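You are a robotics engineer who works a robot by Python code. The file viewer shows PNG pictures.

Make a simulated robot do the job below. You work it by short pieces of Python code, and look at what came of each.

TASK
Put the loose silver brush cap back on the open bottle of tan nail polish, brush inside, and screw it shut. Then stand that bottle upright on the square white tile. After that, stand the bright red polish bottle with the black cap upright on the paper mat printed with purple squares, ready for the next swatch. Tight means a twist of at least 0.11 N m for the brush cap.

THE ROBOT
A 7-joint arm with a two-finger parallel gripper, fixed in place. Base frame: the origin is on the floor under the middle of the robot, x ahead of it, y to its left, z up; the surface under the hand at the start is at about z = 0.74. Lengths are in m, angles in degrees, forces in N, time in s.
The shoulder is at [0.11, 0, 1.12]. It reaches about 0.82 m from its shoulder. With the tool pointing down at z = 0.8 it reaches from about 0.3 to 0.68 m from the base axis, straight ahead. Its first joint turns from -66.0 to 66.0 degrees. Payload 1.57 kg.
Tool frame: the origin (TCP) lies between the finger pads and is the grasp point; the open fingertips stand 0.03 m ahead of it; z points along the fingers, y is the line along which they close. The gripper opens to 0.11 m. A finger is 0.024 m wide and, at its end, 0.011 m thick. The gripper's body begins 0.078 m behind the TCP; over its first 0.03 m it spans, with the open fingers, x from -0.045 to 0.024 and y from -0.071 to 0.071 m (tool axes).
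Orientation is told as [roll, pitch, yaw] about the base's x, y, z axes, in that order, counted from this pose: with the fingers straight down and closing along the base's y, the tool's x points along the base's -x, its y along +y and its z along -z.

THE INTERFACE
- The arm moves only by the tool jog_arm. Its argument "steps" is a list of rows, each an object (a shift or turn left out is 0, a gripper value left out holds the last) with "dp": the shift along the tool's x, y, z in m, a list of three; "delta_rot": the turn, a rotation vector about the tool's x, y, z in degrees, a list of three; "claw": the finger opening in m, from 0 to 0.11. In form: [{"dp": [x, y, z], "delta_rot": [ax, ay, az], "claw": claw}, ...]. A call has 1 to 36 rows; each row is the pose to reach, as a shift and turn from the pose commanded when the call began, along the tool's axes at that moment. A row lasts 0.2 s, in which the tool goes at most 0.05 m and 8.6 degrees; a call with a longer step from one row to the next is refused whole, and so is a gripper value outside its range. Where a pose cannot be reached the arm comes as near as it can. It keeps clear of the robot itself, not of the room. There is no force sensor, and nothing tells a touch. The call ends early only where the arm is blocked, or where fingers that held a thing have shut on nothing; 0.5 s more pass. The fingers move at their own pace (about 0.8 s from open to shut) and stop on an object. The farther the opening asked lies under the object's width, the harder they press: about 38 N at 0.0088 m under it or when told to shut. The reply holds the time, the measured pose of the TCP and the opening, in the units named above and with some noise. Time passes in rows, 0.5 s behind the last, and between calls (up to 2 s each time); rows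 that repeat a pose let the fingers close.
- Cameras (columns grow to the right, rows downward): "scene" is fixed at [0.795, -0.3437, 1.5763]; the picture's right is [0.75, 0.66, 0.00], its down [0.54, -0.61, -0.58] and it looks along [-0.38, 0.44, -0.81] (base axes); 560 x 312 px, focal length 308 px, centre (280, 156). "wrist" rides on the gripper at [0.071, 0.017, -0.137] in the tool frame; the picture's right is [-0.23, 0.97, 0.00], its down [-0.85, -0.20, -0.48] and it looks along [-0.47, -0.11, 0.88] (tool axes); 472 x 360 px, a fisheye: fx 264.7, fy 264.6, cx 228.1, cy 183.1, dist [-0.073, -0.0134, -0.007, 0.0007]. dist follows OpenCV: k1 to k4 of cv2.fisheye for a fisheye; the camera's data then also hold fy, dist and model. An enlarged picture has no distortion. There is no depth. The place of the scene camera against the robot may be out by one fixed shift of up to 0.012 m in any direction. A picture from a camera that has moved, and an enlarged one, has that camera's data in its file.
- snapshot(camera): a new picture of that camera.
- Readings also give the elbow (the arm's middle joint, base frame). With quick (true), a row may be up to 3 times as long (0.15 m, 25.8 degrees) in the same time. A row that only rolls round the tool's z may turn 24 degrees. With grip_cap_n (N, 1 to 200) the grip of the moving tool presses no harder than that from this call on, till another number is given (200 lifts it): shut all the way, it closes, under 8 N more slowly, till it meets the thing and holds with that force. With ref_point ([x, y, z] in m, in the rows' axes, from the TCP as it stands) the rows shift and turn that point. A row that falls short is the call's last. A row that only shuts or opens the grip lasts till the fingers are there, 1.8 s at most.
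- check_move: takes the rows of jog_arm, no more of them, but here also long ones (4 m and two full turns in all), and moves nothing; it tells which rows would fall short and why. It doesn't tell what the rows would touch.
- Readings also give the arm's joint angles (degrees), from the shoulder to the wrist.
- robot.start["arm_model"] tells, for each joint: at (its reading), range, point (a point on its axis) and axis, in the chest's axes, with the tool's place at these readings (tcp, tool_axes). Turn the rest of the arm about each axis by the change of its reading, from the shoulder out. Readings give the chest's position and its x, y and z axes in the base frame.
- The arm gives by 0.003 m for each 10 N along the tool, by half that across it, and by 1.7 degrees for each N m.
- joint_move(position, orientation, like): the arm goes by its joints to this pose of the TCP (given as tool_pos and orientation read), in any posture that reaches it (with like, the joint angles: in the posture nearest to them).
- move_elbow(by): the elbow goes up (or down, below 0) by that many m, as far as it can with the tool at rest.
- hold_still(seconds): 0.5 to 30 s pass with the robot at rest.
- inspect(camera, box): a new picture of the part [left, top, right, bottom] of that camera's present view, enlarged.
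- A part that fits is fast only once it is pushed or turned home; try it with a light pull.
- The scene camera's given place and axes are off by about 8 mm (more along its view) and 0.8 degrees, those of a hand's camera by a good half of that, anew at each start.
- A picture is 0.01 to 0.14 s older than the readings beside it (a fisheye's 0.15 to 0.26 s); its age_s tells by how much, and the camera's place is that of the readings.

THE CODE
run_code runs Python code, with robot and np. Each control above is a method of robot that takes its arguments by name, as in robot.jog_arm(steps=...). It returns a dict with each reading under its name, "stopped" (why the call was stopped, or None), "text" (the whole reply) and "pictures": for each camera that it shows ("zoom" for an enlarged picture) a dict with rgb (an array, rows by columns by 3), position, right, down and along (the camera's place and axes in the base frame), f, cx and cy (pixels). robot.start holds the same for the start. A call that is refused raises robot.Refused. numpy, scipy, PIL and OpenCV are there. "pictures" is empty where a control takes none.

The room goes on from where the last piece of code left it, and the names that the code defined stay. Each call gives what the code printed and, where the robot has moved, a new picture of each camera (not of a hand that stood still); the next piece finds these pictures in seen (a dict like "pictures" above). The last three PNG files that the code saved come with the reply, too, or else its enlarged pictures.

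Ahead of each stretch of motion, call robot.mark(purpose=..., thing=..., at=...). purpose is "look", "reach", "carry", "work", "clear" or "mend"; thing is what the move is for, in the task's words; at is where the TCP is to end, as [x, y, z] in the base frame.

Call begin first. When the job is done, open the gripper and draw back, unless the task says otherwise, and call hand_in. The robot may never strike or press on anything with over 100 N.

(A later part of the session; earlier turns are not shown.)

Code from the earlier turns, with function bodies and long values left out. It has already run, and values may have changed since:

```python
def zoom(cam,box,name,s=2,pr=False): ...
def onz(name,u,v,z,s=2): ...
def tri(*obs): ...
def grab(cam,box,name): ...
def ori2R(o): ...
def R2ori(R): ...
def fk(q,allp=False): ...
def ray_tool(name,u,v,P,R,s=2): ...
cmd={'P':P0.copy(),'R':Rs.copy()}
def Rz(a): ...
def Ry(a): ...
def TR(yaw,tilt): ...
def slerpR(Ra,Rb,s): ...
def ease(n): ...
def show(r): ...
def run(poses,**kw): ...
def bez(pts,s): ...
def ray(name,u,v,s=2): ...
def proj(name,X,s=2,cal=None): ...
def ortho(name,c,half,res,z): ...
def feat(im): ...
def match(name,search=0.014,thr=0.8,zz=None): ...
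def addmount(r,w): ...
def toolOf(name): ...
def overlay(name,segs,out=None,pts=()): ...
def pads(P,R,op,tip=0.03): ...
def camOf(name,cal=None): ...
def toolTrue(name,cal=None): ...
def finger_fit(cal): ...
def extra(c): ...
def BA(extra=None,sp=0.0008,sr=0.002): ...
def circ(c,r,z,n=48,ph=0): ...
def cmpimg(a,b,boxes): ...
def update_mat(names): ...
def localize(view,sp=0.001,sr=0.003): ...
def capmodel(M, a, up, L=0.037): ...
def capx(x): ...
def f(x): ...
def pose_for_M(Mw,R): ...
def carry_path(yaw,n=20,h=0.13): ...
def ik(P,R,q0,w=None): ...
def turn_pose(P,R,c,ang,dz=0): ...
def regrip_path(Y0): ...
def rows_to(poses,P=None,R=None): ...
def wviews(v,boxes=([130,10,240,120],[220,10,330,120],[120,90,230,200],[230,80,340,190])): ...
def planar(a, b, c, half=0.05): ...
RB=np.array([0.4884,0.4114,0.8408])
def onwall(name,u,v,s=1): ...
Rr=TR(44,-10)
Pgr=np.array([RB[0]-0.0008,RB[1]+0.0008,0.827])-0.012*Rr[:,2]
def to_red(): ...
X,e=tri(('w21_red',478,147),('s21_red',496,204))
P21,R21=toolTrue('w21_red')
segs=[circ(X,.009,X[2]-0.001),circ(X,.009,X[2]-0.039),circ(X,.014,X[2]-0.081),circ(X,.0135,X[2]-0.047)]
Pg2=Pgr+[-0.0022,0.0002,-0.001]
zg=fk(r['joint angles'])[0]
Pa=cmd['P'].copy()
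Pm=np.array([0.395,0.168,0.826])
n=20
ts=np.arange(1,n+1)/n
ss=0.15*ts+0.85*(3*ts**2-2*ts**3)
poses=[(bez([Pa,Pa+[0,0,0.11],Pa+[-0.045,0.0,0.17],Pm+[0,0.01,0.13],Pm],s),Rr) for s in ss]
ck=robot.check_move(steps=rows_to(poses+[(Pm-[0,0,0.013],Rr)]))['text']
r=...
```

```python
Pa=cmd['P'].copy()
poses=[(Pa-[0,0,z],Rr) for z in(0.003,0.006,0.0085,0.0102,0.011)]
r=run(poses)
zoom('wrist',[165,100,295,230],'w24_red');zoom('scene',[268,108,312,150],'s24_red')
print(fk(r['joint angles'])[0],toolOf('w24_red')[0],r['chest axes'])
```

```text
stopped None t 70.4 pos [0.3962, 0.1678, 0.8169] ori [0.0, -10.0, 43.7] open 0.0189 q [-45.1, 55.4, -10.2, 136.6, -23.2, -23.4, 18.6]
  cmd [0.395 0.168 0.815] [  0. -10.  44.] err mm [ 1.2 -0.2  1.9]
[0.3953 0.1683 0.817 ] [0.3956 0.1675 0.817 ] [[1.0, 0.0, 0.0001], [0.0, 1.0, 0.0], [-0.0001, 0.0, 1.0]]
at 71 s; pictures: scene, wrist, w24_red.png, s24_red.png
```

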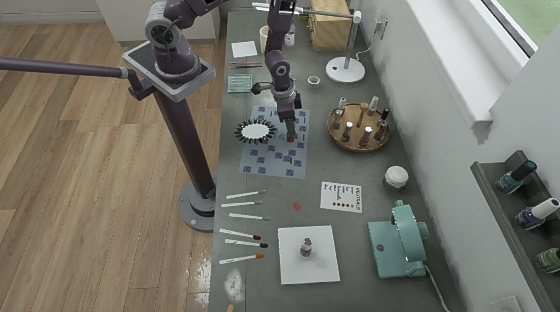

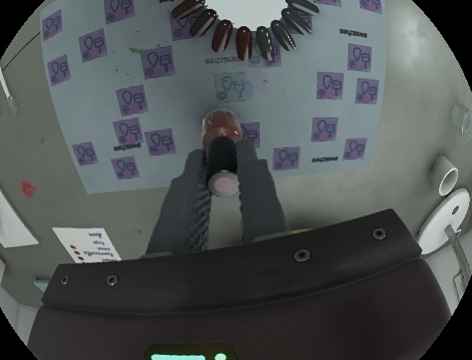

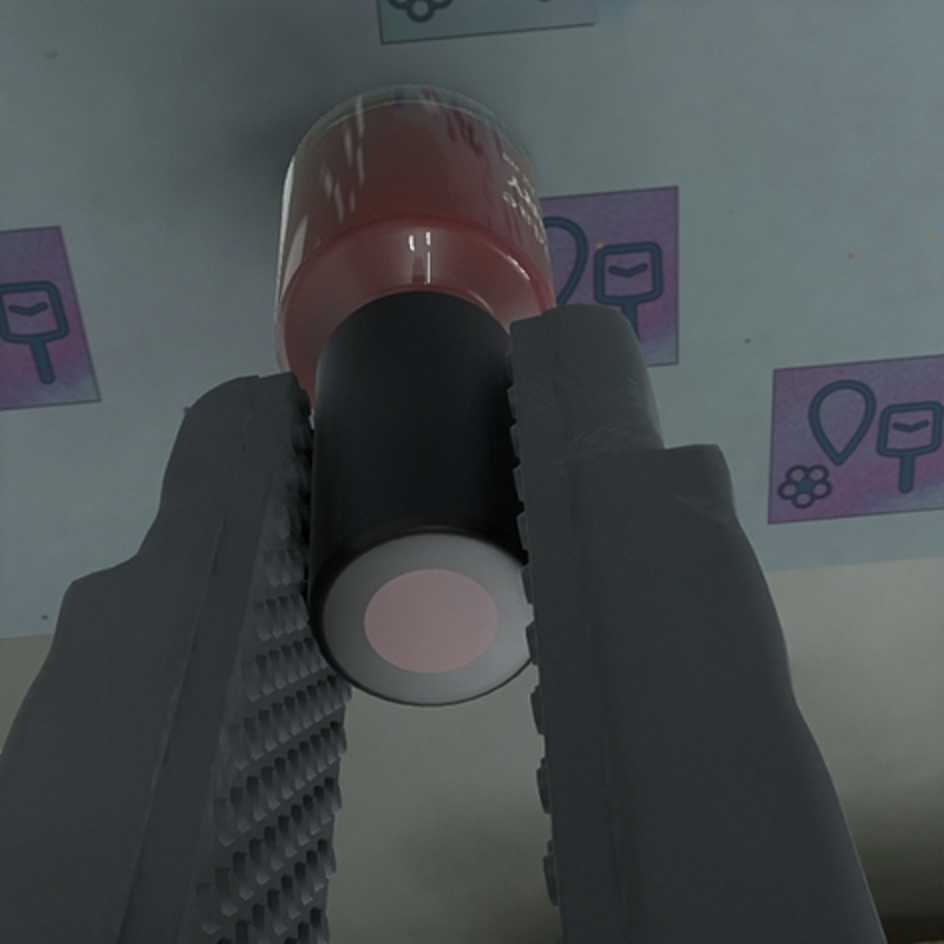

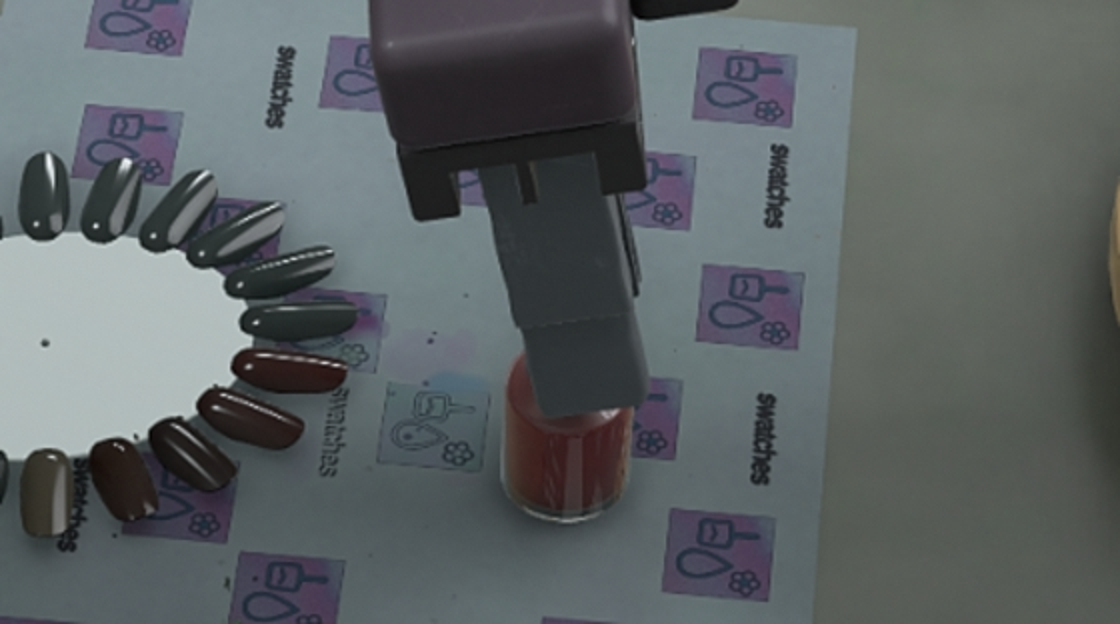

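```python
Pa=cmd['P'].copy();Pe=Pa+[0,0.01,0.15]
poses=[(Pa,Rr,0.05)]+[(bez([Pa,Pa+[0,0,0.08],Pe],s),Rr,0.05+0.06*s) for s in ease(8)]
ck=robot.check_move(steps=rows_to(poses))['text'];print(ck)
if ck.startswith('every'):
    robot.mark(purpose='clear',thing='bright red polish bottle on the paper mat',at=Pe.tolist())
    r=run(poses)
    zoom('scene',[225,85,400,185],'s25_a');zoom('scene',[275,222,343,288],'s25_t');zoom('wrist',[170,40,270,140],'w25_r')
    grab('scene',[315,80,405,160],'s25_tray');cmpimg('s_tray','s25_tray',[(295,245,20),(214,80,14),(341,75,14),(385,118,14),(225,228,18),(355,220,18),(187,178,18)])
```

```text
every row is in reach
stopped None t 73.3 pos [0.3953, 0.1795, 0.9659] ori [-0.2, -9.9, 43.7] open 0.1099 q [-26.6, 24.8, 14.9, 135.6, -28.9, 11.8, 23.9]
  cmd [0.395 0.178 0.965] [  0. -10.  44.] err mm [0.3 1.5 0.9]
s_tray (295, 245) -0.01 -0.04 0.96
s_tray (214, 80) 0.01 0.0 0.96
s_tray (341, 75) 0.01 -0.0 0.97
s_tray (385, 118) 0.01 0.03 0.99
s_tray (225, 228) -0.05 -0.06 0.98
s_tray (355, 220) -0.02 0.01 0.99
s_tray (187, 178) 0.01 -0.08 0.96
at 73 s; pictures: scene, wrist, s25_a.png, s25_t.png, w25_r.png
```

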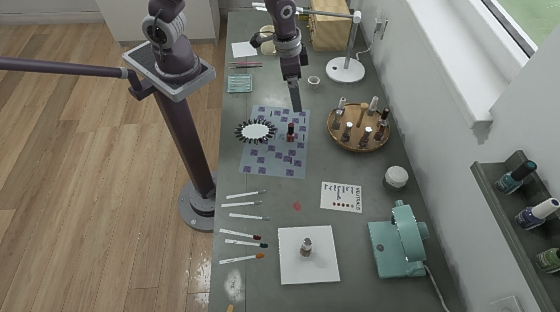

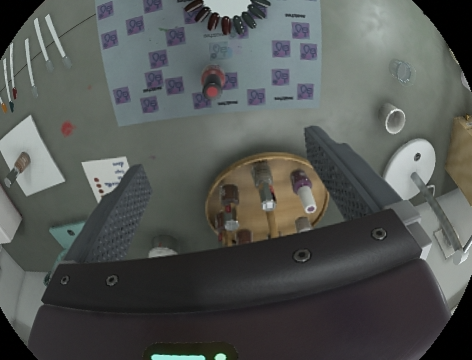

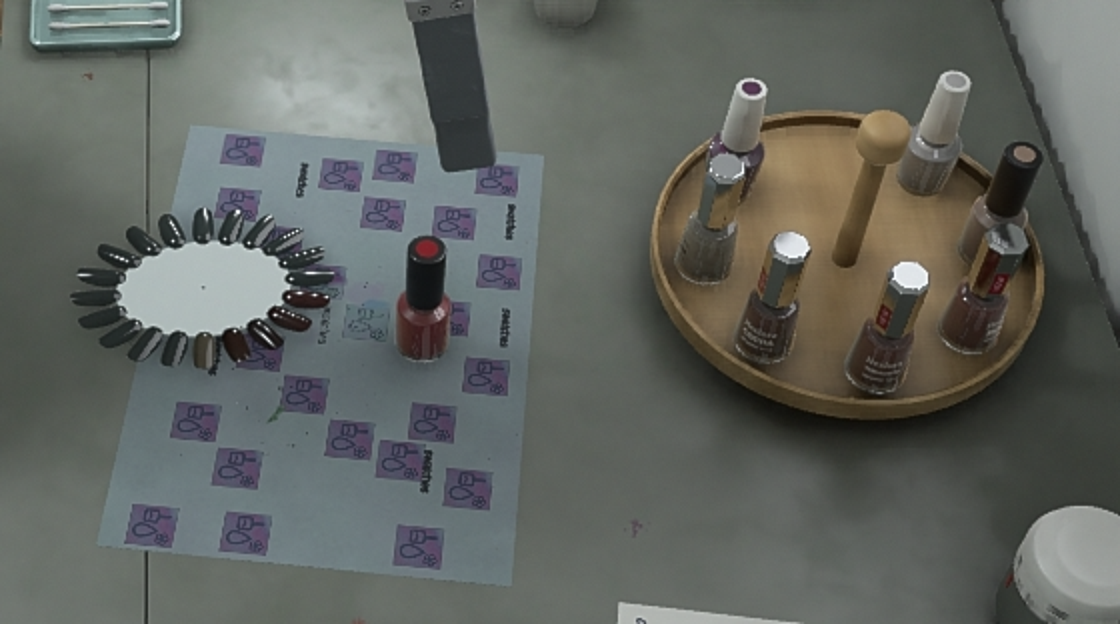

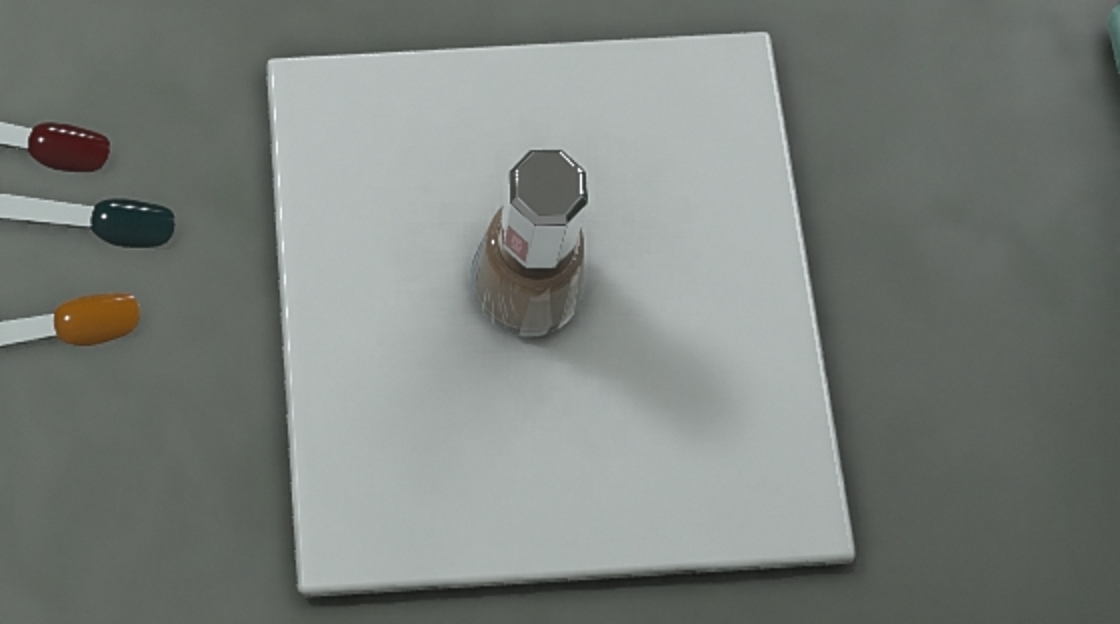

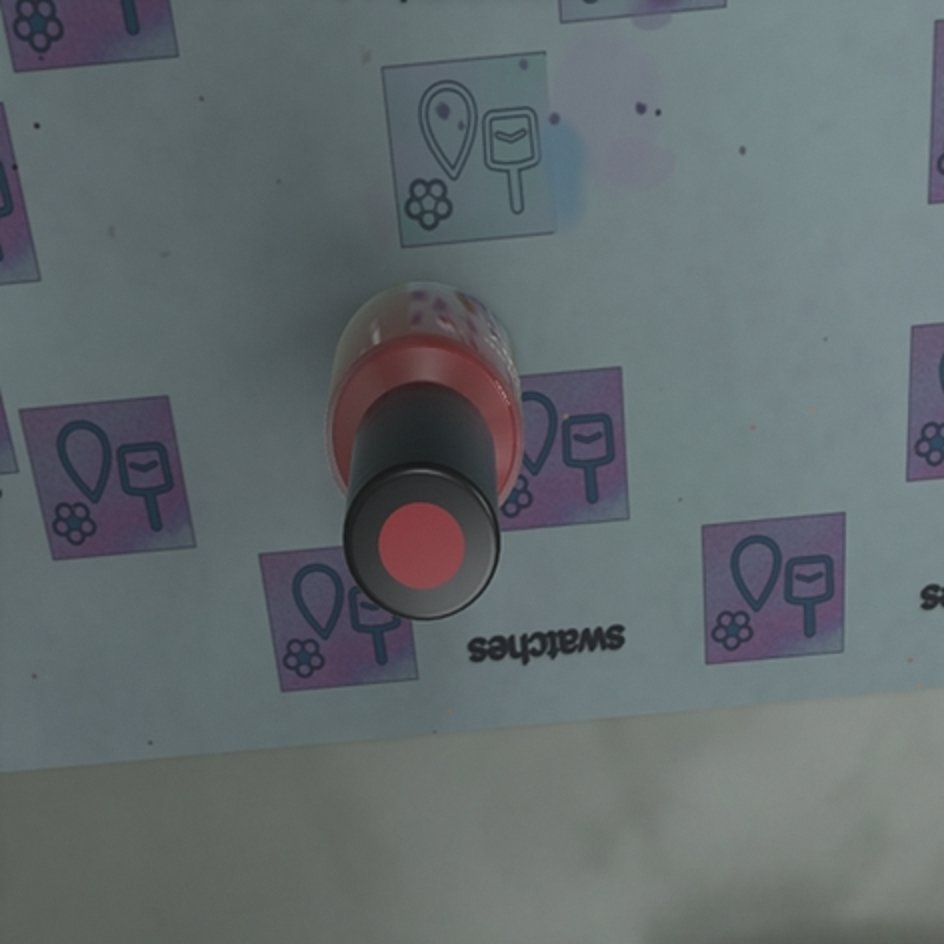

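Request:
hand_in()

```text
Handed in.
```

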